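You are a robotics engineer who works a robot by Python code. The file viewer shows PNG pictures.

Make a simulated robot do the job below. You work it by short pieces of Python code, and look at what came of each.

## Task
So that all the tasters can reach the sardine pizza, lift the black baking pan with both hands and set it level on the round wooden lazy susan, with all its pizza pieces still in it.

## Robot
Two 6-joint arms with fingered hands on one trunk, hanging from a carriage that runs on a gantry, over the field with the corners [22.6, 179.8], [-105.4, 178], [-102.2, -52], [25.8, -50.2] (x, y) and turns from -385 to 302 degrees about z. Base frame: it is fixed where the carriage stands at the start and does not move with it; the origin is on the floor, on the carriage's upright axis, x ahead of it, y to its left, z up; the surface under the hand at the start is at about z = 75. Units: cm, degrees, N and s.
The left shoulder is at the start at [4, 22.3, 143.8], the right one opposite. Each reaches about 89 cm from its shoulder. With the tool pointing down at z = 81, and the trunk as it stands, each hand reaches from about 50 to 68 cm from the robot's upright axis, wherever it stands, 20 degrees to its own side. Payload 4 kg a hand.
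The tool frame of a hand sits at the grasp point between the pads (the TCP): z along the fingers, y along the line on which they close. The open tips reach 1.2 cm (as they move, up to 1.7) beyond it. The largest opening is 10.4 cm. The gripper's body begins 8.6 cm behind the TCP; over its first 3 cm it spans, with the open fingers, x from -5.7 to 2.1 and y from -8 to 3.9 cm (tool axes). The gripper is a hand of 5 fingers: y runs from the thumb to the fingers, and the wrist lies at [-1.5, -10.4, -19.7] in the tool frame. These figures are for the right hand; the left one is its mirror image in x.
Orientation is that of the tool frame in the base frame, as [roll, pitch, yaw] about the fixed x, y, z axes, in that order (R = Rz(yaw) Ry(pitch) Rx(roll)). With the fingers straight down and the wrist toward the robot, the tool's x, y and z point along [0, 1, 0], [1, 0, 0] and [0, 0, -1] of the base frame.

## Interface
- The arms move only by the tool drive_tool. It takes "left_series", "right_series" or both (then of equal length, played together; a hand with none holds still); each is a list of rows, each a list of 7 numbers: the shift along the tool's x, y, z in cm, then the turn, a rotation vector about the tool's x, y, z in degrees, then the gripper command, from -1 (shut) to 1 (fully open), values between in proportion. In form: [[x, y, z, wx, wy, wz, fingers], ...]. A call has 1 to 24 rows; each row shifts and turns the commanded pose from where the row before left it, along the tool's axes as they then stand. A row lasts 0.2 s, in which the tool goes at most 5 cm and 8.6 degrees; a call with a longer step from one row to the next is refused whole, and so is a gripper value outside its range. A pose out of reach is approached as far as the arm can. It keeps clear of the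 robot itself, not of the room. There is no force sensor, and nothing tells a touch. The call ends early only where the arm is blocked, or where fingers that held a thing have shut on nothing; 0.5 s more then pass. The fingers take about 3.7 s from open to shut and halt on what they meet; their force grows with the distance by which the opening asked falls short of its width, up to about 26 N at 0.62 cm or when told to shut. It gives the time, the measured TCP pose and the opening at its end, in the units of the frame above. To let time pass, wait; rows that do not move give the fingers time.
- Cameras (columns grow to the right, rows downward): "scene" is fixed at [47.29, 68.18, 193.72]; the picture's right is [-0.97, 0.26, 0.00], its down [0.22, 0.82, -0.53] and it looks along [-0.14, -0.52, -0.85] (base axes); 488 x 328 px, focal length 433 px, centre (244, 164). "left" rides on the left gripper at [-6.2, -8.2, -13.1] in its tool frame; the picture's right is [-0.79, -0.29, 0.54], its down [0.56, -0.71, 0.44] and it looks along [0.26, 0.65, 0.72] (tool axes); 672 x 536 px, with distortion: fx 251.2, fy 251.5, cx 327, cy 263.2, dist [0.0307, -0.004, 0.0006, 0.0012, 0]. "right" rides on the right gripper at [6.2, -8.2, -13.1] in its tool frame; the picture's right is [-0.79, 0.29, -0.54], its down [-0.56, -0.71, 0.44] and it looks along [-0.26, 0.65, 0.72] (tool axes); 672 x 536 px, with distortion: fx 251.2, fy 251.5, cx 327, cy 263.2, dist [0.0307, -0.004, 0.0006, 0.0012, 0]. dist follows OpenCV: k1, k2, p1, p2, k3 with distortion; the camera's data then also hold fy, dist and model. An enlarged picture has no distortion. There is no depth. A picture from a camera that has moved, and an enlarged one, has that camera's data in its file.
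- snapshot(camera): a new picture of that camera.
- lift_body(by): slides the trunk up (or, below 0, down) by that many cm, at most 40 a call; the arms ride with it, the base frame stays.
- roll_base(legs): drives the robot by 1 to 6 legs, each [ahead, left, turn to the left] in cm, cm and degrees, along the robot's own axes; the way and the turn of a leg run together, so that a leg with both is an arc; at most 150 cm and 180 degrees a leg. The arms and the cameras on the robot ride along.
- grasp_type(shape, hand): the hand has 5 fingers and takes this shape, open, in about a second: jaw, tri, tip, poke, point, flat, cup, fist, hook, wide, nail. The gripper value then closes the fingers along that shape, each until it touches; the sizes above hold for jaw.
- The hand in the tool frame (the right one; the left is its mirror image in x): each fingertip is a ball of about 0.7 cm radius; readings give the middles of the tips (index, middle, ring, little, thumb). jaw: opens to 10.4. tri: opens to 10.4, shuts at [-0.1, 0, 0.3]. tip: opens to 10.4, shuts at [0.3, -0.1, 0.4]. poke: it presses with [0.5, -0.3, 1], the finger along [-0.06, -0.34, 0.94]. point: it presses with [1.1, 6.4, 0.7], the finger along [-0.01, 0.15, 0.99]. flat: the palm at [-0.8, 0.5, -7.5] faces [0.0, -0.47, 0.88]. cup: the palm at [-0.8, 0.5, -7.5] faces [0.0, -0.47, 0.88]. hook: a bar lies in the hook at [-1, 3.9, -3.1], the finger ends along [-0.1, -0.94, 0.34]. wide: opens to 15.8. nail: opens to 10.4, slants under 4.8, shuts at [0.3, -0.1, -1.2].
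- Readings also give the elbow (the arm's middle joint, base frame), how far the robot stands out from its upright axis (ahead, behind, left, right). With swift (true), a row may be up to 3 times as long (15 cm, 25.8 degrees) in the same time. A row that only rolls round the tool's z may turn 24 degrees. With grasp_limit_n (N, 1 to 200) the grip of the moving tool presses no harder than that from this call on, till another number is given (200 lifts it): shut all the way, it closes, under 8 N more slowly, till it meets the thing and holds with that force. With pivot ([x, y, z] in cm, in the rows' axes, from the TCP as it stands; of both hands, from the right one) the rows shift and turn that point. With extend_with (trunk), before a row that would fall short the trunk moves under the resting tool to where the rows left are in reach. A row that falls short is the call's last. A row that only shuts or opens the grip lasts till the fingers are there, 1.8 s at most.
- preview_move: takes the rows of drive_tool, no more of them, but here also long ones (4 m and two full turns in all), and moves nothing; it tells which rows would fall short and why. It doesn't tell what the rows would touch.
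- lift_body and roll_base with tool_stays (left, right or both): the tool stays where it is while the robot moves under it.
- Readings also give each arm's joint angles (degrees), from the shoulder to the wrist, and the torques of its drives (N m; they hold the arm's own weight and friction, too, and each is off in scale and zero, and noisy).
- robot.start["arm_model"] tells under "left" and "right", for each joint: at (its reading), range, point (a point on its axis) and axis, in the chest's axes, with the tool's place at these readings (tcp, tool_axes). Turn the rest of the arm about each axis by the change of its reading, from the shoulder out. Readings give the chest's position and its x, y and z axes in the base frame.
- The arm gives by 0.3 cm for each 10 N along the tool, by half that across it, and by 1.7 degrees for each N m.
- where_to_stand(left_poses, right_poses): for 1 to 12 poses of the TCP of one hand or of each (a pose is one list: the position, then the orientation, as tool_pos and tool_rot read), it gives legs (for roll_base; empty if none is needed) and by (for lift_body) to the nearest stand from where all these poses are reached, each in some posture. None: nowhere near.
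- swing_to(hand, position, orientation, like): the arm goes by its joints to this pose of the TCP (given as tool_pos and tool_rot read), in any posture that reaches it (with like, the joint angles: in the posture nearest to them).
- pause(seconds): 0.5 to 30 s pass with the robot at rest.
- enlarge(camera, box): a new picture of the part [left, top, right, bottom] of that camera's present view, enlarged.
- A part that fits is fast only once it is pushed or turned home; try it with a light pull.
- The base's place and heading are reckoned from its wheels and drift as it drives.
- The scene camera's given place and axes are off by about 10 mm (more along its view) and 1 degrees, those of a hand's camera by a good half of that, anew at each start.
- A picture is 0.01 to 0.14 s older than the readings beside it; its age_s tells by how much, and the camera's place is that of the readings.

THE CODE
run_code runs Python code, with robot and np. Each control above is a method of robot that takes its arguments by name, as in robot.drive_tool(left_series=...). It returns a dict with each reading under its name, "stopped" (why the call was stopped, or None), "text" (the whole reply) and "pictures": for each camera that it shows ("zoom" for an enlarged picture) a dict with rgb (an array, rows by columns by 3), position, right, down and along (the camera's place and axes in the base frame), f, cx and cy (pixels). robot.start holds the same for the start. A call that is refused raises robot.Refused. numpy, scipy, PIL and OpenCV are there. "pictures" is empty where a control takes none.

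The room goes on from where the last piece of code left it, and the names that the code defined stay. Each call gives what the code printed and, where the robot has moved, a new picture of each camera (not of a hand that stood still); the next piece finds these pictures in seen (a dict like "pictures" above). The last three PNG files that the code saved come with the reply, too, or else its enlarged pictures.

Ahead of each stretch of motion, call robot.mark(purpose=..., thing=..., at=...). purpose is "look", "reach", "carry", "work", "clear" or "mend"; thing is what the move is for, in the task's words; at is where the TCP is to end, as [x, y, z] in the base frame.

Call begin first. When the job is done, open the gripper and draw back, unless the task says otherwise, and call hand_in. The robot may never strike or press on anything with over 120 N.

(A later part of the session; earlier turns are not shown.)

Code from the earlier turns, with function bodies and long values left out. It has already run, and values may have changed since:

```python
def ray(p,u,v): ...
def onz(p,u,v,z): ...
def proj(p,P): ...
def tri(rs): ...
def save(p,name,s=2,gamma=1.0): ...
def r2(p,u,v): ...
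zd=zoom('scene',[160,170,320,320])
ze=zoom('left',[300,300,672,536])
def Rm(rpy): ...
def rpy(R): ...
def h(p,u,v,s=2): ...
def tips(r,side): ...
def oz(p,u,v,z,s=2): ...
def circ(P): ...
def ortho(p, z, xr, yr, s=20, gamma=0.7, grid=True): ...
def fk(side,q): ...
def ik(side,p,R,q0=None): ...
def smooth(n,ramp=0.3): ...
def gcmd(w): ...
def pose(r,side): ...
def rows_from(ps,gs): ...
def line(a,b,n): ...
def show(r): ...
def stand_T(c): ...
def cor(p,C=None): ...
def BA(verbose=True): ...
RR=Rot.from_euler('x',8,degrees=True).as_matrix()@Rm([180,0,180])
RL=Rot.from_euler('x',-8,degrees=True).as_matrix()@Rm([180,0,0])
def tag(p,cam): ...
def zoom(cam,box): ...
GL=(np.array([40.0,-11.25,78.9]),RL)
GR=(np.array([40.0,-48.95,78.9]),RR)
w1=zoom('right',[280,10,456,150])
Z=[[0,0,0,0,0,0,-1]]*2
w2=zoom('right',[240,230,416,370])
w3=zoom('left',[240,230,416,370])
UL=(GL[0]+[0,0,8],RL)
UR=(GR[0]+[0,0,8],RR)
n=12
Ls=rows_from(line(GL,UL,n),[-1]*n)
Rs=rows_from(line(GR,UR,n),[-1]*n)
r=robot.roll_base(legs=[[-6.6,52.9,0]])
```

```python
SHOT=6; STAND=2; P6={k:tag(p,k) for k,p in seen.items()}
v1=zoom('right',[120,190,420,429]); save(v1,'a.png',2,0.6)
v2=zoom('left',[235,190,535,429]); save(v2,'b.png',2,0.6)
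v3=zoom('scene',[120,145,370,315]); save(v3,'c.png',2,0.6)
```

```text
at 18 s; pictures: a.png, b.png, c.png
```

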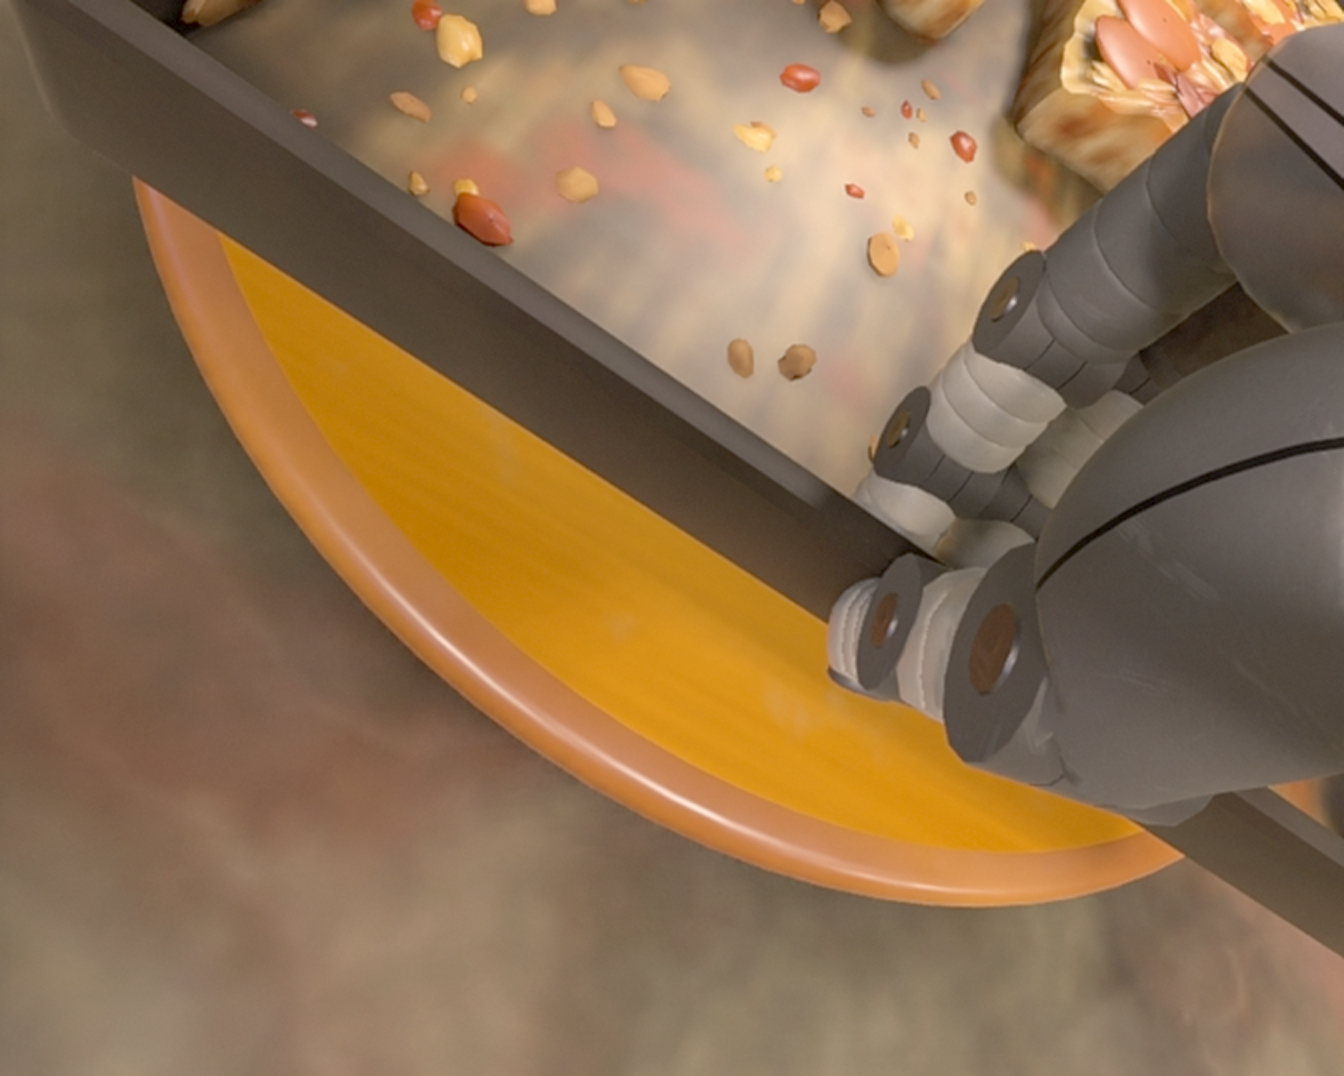

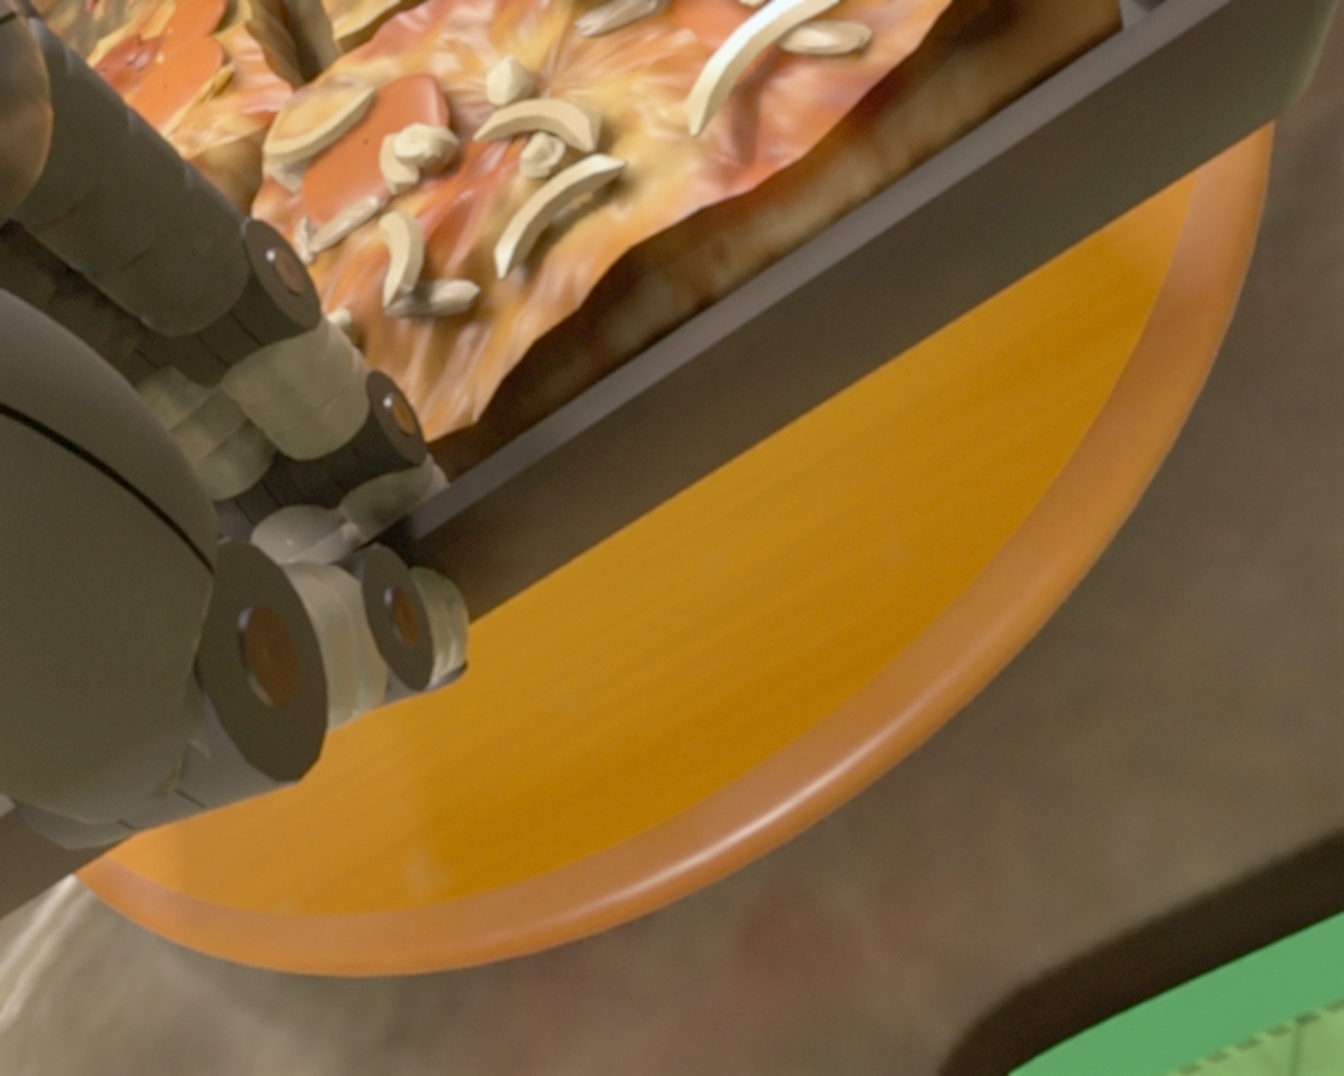

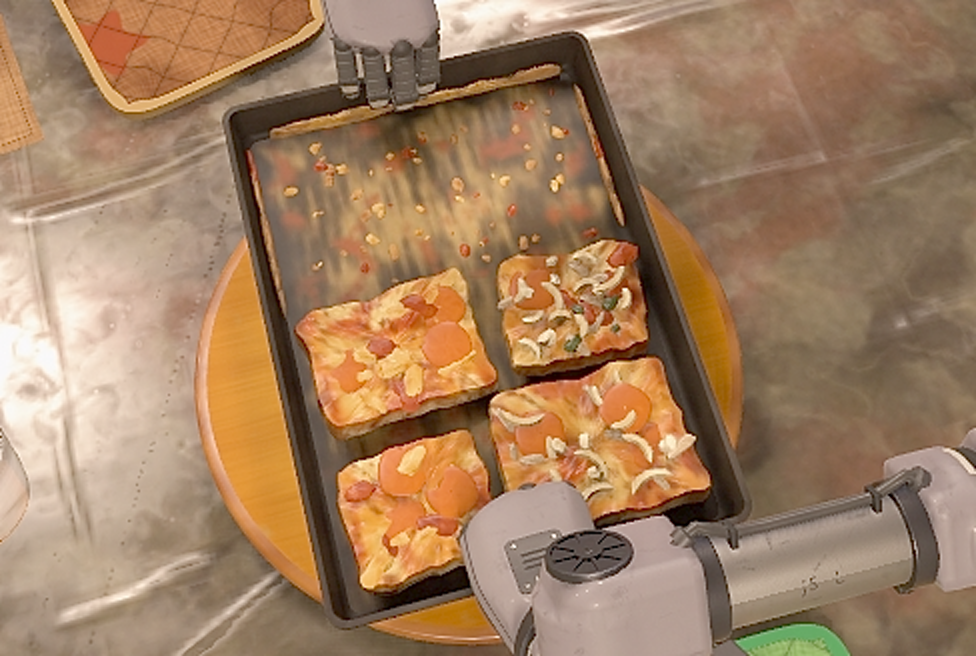

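```python
A=[(218,232),(290,382),(400,530),(600,707),(800,811),(1010,851),(1143,832)]
B=[(1195,172),(1140,315),(1000,551),(800,738),(600,851),(330,914),(108,858)]
for z in (78.3,78.6,78.9,79.2):
    c=circ([oz(v1,u,v,z) for u,v in A]+[oz(v2,u,v,z) for u,v in B]); print(z,c)
print('scene pan corners',[oz(v3,u,v,87.95) for u,v in [(221,108),(582,29),(329,634),(755,516)]])
print('rim R',oz(v1,600,328,87.95),'rim L',oz(v2,800,245,87.95))
print('corners R',oz(P6['right'],104,163,87.95,1),oz(P6['right'],477,418,87.95,1),' L',oz(P6['left'],160,419,87.95,1))
print('other tray',[oz(P6['left'],u,v,79,1) for u,v in [(410,533),(670,412)]])
```

```text
78.3 (array([33.83, 22.64]), np.float64(19.050024023943188), array([ 0.08,  0.02, -0.03, -0.06, -0.06, -0.05,  0.06,  0.15, -0.05,
       -0.01, -0.06, -0.11, -0.06,  0.18]))
78.6 (array([33.74, 22.63]), np.float64(19.13461870523491), array([ 0.03,  0.02, -0.  , -0.01, -0.02, -0.04,  0.02,  0.08, -0.08,
        0.02, -0.01, -0.06, -0.05,  0.1 ]))
78.9 (array([33.65, 22.62]), np.float64(19.22136266254633), array([-0.01,  0.01,  0.02,  0.03,  0.02, -0.04, -0.03,  0.01, -0.1 ,
        0.05,  0.05, -0.  , -0.03,  0.02]))
79.2 (array([33.56, 22.61]), np.float64(19.31022657132314), array([-0.06,  0.01,  0.04,  0.07,  0.05, -0.03, -0.07, -0.06, -0.12,
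        0.08,  0.1 ,  0.05, -0.01, -0.05]))
scene pan corners [array([47.44,  2.57, 87.95]), array([19.51,  2.58, 87.95]), array([47.99, 41.71, 87.95]), array([19.88, 41.59, 87.95])]
rim R [27.68  3.24 87.95] rim L [26.74 40.87 87.95]
corners R [19.67  3.25 87.95] [46.74  2.55 87.95]  L [47.11 41.42 87.95]
other tray [array([35.63, 50.01, 79.  ]), array([22.27, 49.  , 79.  ])]
at 18 s; pictures: none, as the robot has not moved
```

```python
dz=np.array([0.2,0.5,0.75,0.85,0.85,0.75,0.6,0.45,0.3,0.25,0.2,0.12,0.05]); print(dz.sum())
sy=np.r_[smooth(8),[1]*5]; cz=np.r_[0,np.cumsum(dz)]
D=[np.array([0,0.65*a,-b]) for a,b in zip(sy,cz)]
Ls=rows_from([(d,RL) for d in D],[-1]*13); Rs=rows_from([(d,RR) for d in D],[-1]*13)
robot.mark(purpose='carry',thing='black baking pan',at=[33.5,41.45,81.0])
r=robot.drive_tool(left_series=Ls,right_series=Rs); show(r); R7=r
SHOT=7
u1=zoom('right',[60,100,460,419]); save(u1,'a.png',2,0.6)
u2=zoom('left',[190,100,590,419]); save(u2,'b.png',2,0.6)
```

```text
5.87
stopped None
time 20.3
left_tool_pos [33.47, 41.5, 81.0]
left_tool_rot [171.9, -0.2, -0.4]
left_width 0.01
left_shape jaw
left_fingertips [[-0.59, 0.47, 0.24], [1.04, 0.48, 0.41], [2.67, 0.48, -0.03], [4.37, 0.49, -1.28], [0.01, -0.71, 0.26]]
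left_joint angles [8.8, 7.0, 0.0, 73.6, 52.3, -86.2, -97.1]
left_joint torques [11.13, 1.08, 0.44, 6.62, 0.23, 0.37, 0.22]
left_elbow [5.69, 48.9, 110.5]
right_tool_pos [33.47, 3.93, 81.37]
right_tool_rot [172.0, 0.1, 180.0]
right_width 0.02
right_shape jaw
right_fingertips [[0.5, 0.73, 0.28], [-0.99, 0.57, 0.45], [-2.58, 0.6, 0.11], [-4.37, 0.54, -1.36], [0.0, -0.51, 0.31]]
right_joint angles [8.2, 6.2, 0.0, 74.9, 51.3, -86.3, -96.1]
right_joint torques [11.25, 3.41, 1.57, 5.35, -0.25, 0.5, -0.09]
right_elbow [5.02, -3.16, 110.21]
left joints allow a turn about the tool's z of [80.0, -100.0]
right joints allow a turn about the tool's z of [90.0, -80.0]
trunk travel left (down, up) [-61.1, 18.9]
robot x, y, heading [-6.73, 22.39, 0.0]
stands out [46.3, 9.4, 37.4, 36.7]
chest position [-6.69, 22.62, 143.83]
chest axes [[1.0, -0.0022, -0.0004], [0.0022, 1.0, -0.0001], [0.0004, 0.0001, 1.0]]
at 20 s; pictures: scene, right, left, a.png, b.png
```

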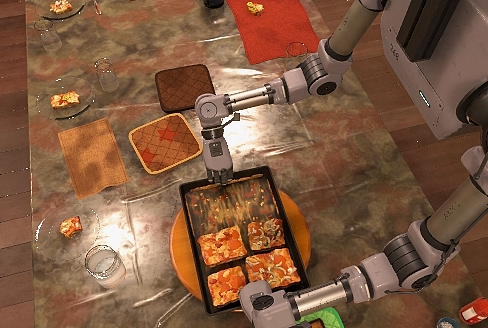

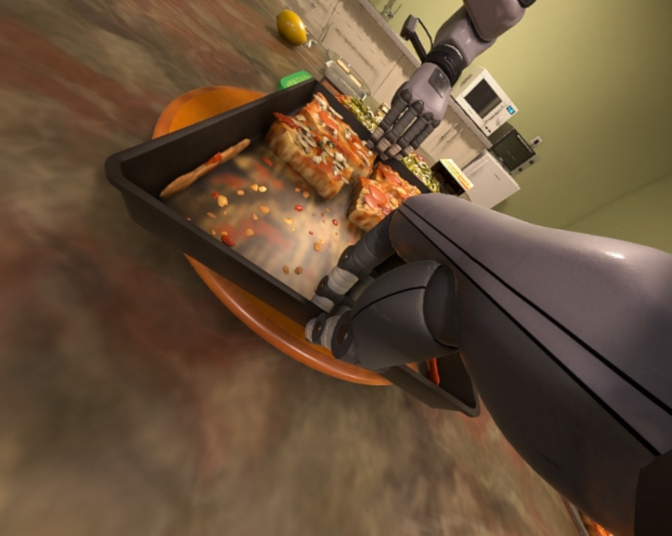

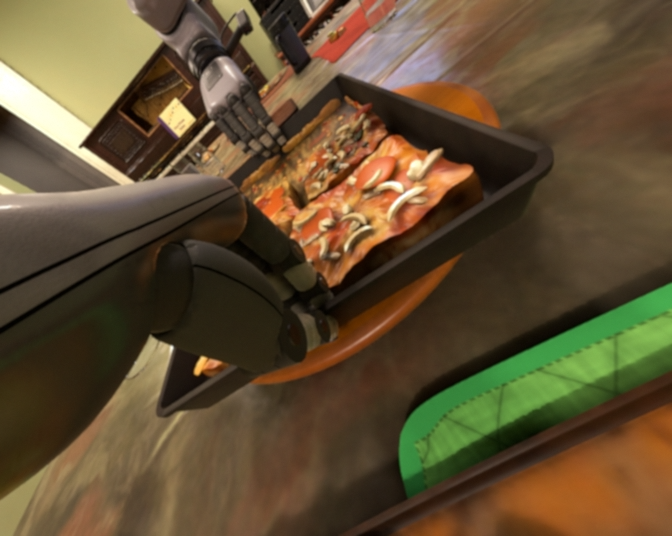

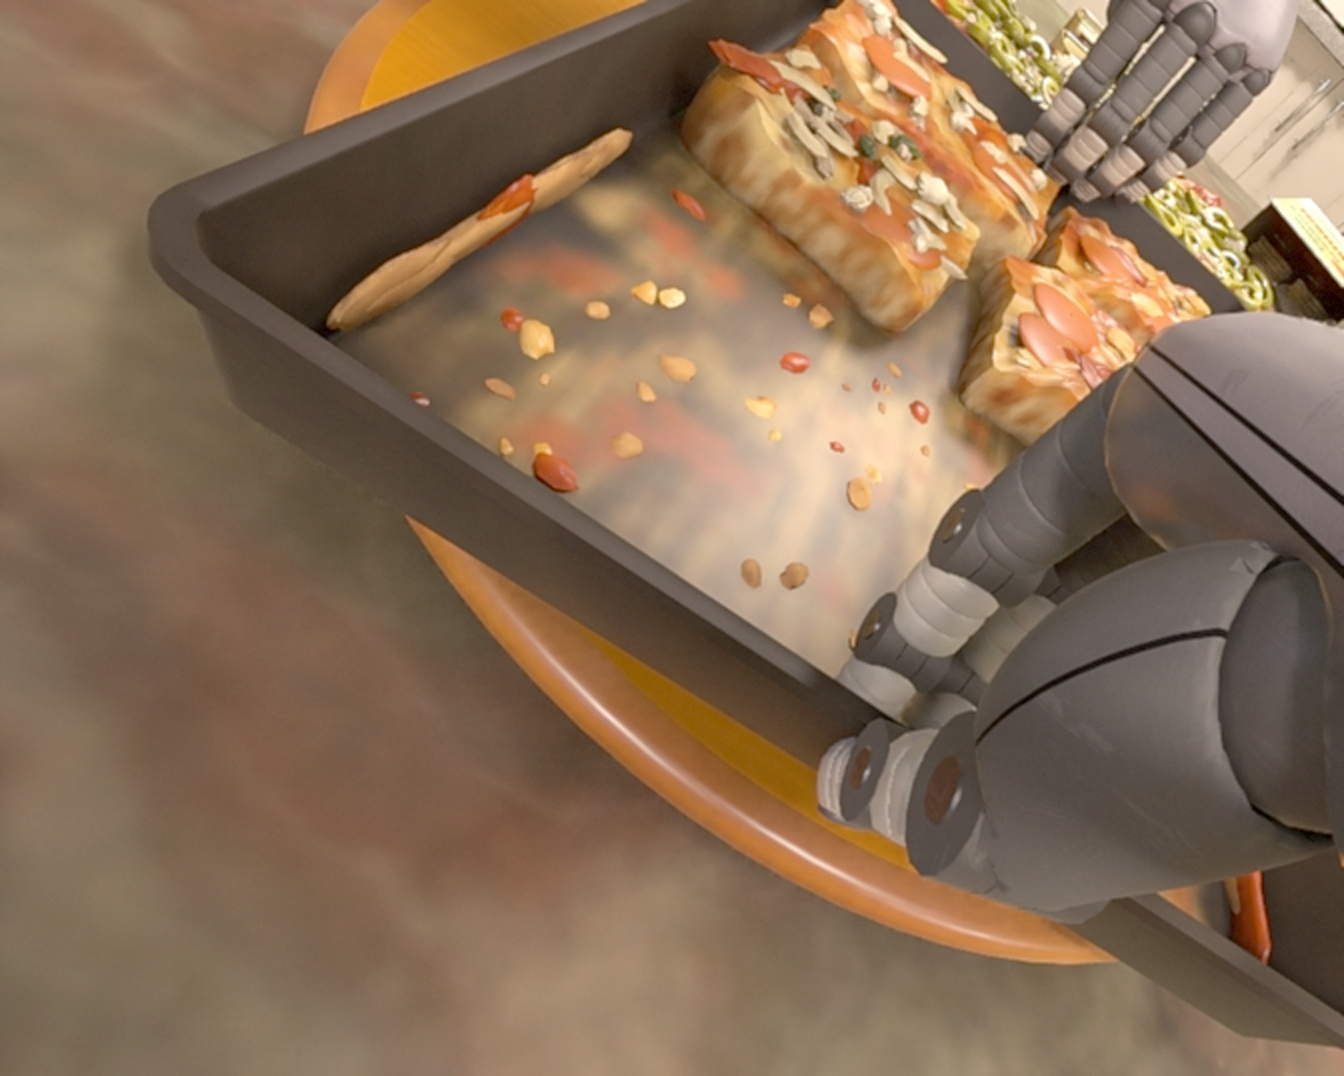

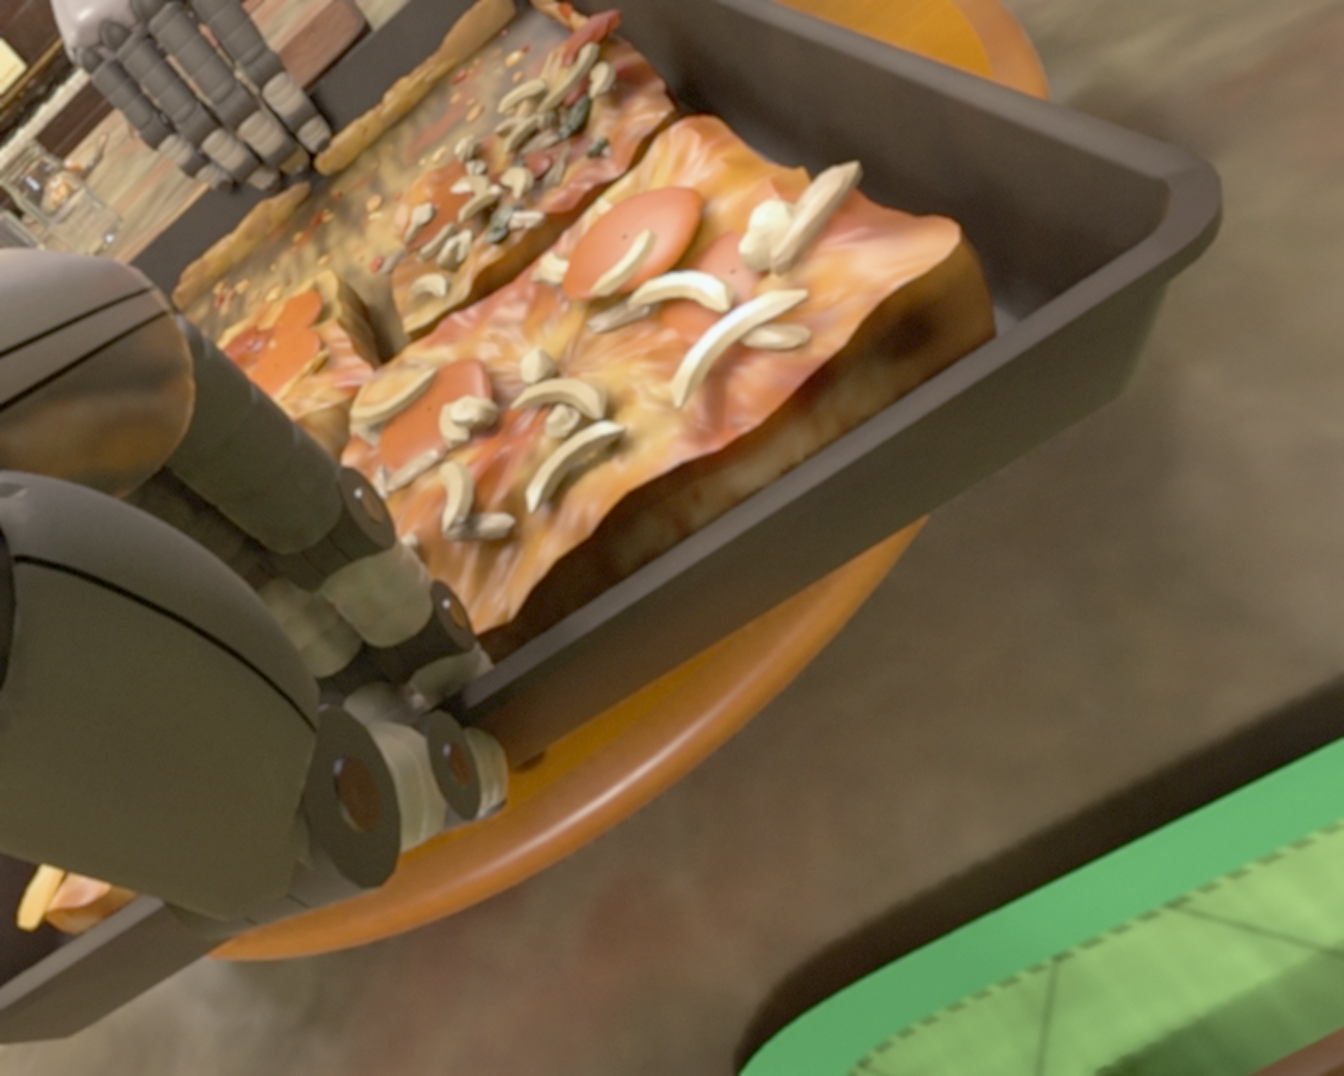

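```python
robot.mark(purpose='clear',thing='black baking pan',at=[33.5,41.5,81.0])
Z=[[0,0,0,0,0,0,gcmd(1.9)]]
r=robot.drive_tool(left_series=Z,right_series=Z); show(r); R8=r
```

```text
stopped None
time 22.6
left_tool_pos [33.49, 41.38, 80.91]
left_tool_rot [171.9, -0.2, -0.4]
left_width 2.04
left_shape jaw
left_fingertips [[-0.7, 1.61, 0.42], [0.9, 1.65, 0.35], [2.68, 1.68, 0.01], [4.71, 1.76, -1.29], [0.09, -1.71, 0.29]]
left_joint angles [8.7, 6.9, 0.0, 73.5, 52.2, -86.0, -97.2]
left_joint torques [9.27, -0.82, 0.61, 6.96, 0.38, -0.29, 0.19]
left_elbow [5.31, 48.84, 110.66]
right_tool_pos [33.31, 3.87, 81.04]
right_tool_rot [171.9, 0.1, -179.9]
right_width 1.87
right_shape jaw
right_fingertips [[0.72, 1.76, 0.43], [-1.03, 1.7, 0.34], [-2.77, 1.65, -0.06], [-4.71, 1.78, -1.3], [0.03, -1.72, 0.3]]
right_joint angles [8.2, 6.2, 0.0, 74.5, 51.4, -86.0, -96.4]
right_joint torques [10.96, 3.4, 1.77, 5.79, 0.32, -0.03, -0.01]
right_elbow [5.02, -3.16, 110.21]
left joints allow a turn about the tool's z of [80.0, -100.0]
right joints allow a turn about the tool's z of [90.0, -80.0]
trunk travel left (down, up) [-61.1, 18.9]
robot x, y, heading [-6.72, 22.39, 0.0]
stands out [46.2, 9.4, 37.3, 36.7]
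chest position [-6.67, 22.62, 143.81]
chest axes [[1.0, -0.0021, -0.0002], [0.0021, 1.0, 0.0], [0.0002, 0.0, 1.0]]
at 23 s; pictures: scene, right, left
```

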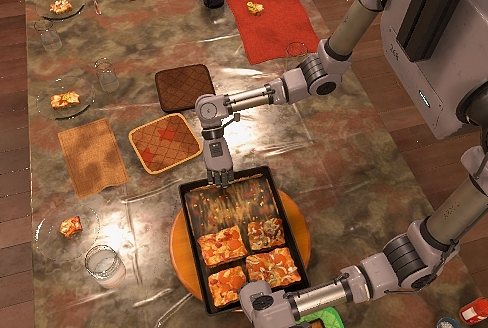

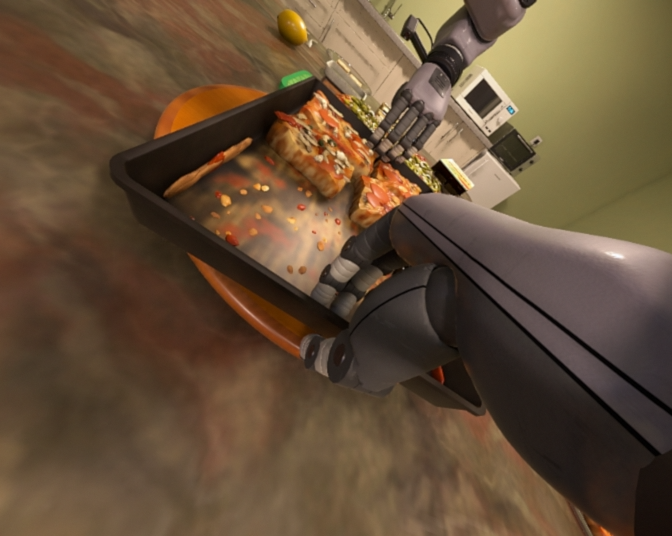

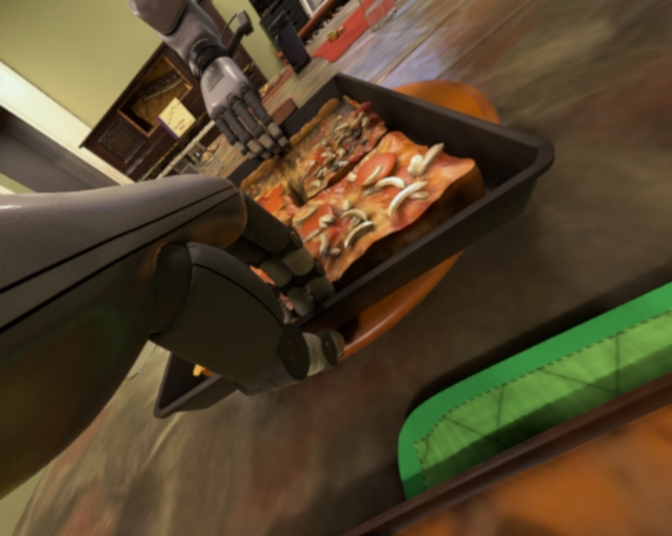

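```python
n=14; s=smooth(n)
DL=[np.array([0,4*a,16*a]) for a in s]; DR=[np.array([0,-4*a,16*a]) for a in s]
g=[gcmd(1.9) if 16*a<2.0 else 1.0 for a in s[:-1]]
Ls=rows_from([(d,RL) for d in DL],g); Rs=rows_from([(d,RR) for d in DR],g)
pv=robot.preview_move(left_series=Ls,right_series=Rs); print(pv['text'])
if 'every row is in reach' in pv['text']:
    robot.mark(purpose='clear',thing='black baking pan',at=[33.5,45.4,97])
    r=robot.drive_tool(left_series=Ls,right_series=Rs); show(r); R9=r
    SHOT=9
    t1=zoom('scene',[120,150,370,320]); save(t1,'a.png',2,0.7)
```

```text
every row is in reach
left fingertips at the last pose, as now bent (base frame): [[32.8, 43.8, 96.7], [34.5, 43.8, 96.7], [36.2, 43.8, 97.1], [38.2, 43.9, 98.4], [33.5, 47.2, 96.3]]
right fingertips at the last pose, as now bent (base frame): [[32.5, 1.6, 96.8], [34.2, 1.6, 96.8], [35.9, 1.6, 97.2], [37.9, 1.5, 98.5], [33.2, -1.8, 96.5]]
stopped None
time 25.9
left_tool_pos [33.52, 45.34, 96.94]
left_tool_rot [171.9, -0.2, -0.4]
left_width 10.25
left_shape jaw
left_fingertips [[-1.1, 5.89, 0.25], [0.98, 5.89, 0.41], [3.18, 5.85, 0.02], [5.51, 5.56, -1.78], [0.02, -5.98, 0.2]]
left_joint angles [4.6, 19.5, 0.0, 105.5, 66.4, -99.7, -73.0]
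left_joint torques [9.11, 3.13, 0.15, 6.18, 0.44, 0.09, 0.17]
left_elbow [3.07, 56.28, 111.57]
right_tool_pos [33.27, -0.09, 96.89]
right_tool_rot [172.0, 0.1, 180.0]
right_width 9.99
right_shape jaw
right_fingertips [[1.09, 5.92, 0.36], [-1.01, 5.92, 0.39], [-3.12, 5.91, 0.0], [-5.34, 5.33, -1.72], [-0.05, -5.89, -0.01]]
right_joint angles [4.3, 18.5, 0.0, 106.2, 65.3, -100.0, -72.4]
right_joint torques [10.68, 5.86, 1.41, 5.58, 0.28, 0.3, -0.04]
right_elbow [2.69, -10.58, 111.47]
left joints allow a turn about the tool's z of [20.0, -100.0]
right joints allow a turn about the tool's z of [100.0, -20.0]
trunk travel left (down, up) [-61.1, 18.9]
robot x, y, heading [-6.72, 22.39, 0.0]
stands out [46.3, 9.4, 41.7, 41.1]
chest position [-6.66, 22.62, 143.81]
chest axes [[1.0, -0.0021, -0.0001], [0.0021, 1.0, 0.0], [0.0001, 0.0, 1.0]]
at 26 s; pictures: scene, right, left, a.png
```

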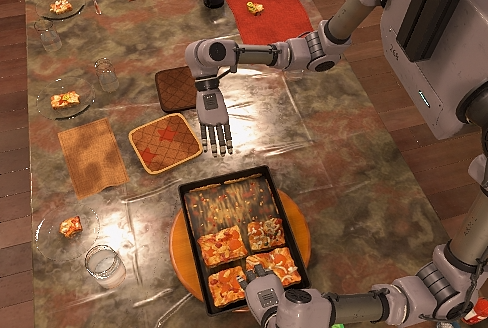

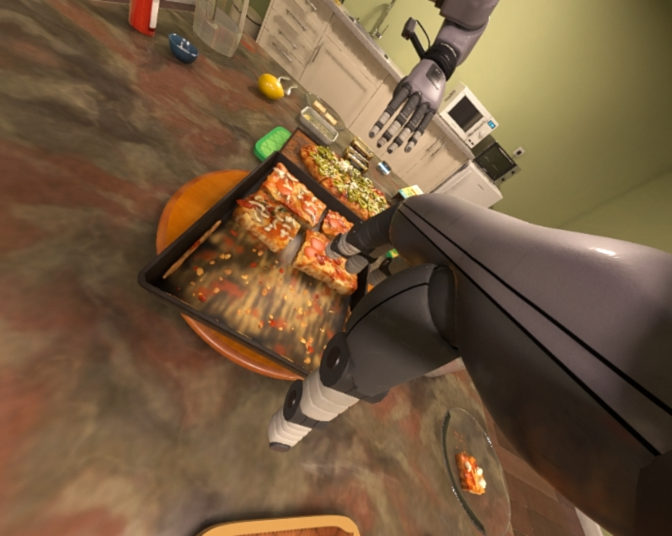

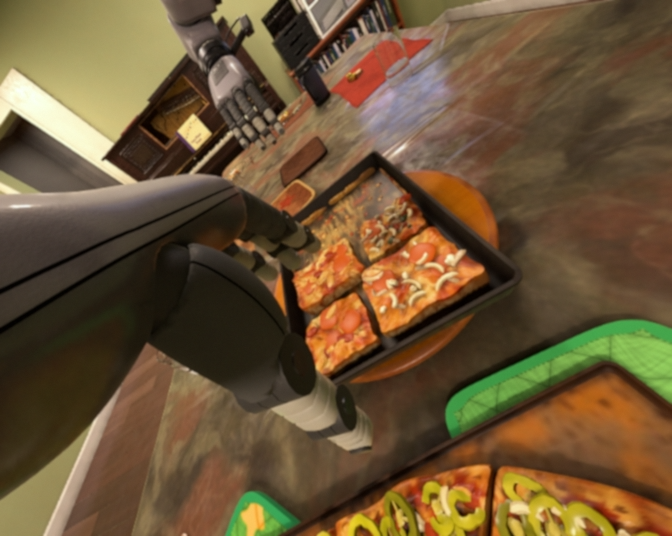

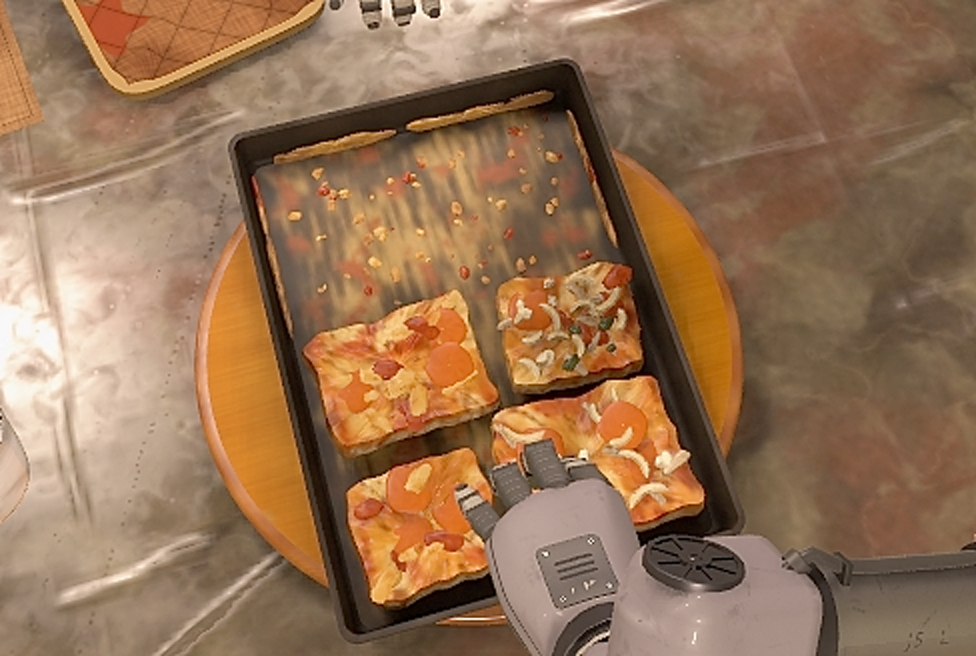

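```python
C4=np.array([oz(t1,u,v,82.35) for u,v in [(227,134),(574,56),(340,646),(748,527)]])
print(C4,C4.mean(0))
P9={k:tag(p,k) for k,p in seen.items()}
print('near right corner',tri([ray(cor(t1),572/2,59/2),ray(cor(P9['right']),139,279),ray(cor(P9['left']),376,151)]))
print('near left corner',tri([ray(cor(t1),744/2,525/2),ray(cor(P9['right']),277,151),ray(cor(P9['left']),522,277)]))
```

```text
[[47.73  3.18 82.35]
 [19.94  3.15 82.35]
 [47.75 42.39 82.35]
 [19.59 41.98 82.35]] [33.75 22.68 82.35]
near right corner (array([20.  ,  3.42, 82.34]), [np.float64(0.22671042410530398), np.float64(0.2554674953188839), np.float64(0.45536269715311056)])
near left corner (array([19.74, 41.68, 82.06]), [np.float64(0.016601952683890663), np.float64(0.05242523981878661), np.float64(0.041609453135215475)])
at 26 s; pictures: none, as the robot has not moved
```

Request:
hand_in()

```text
Handed in.
```

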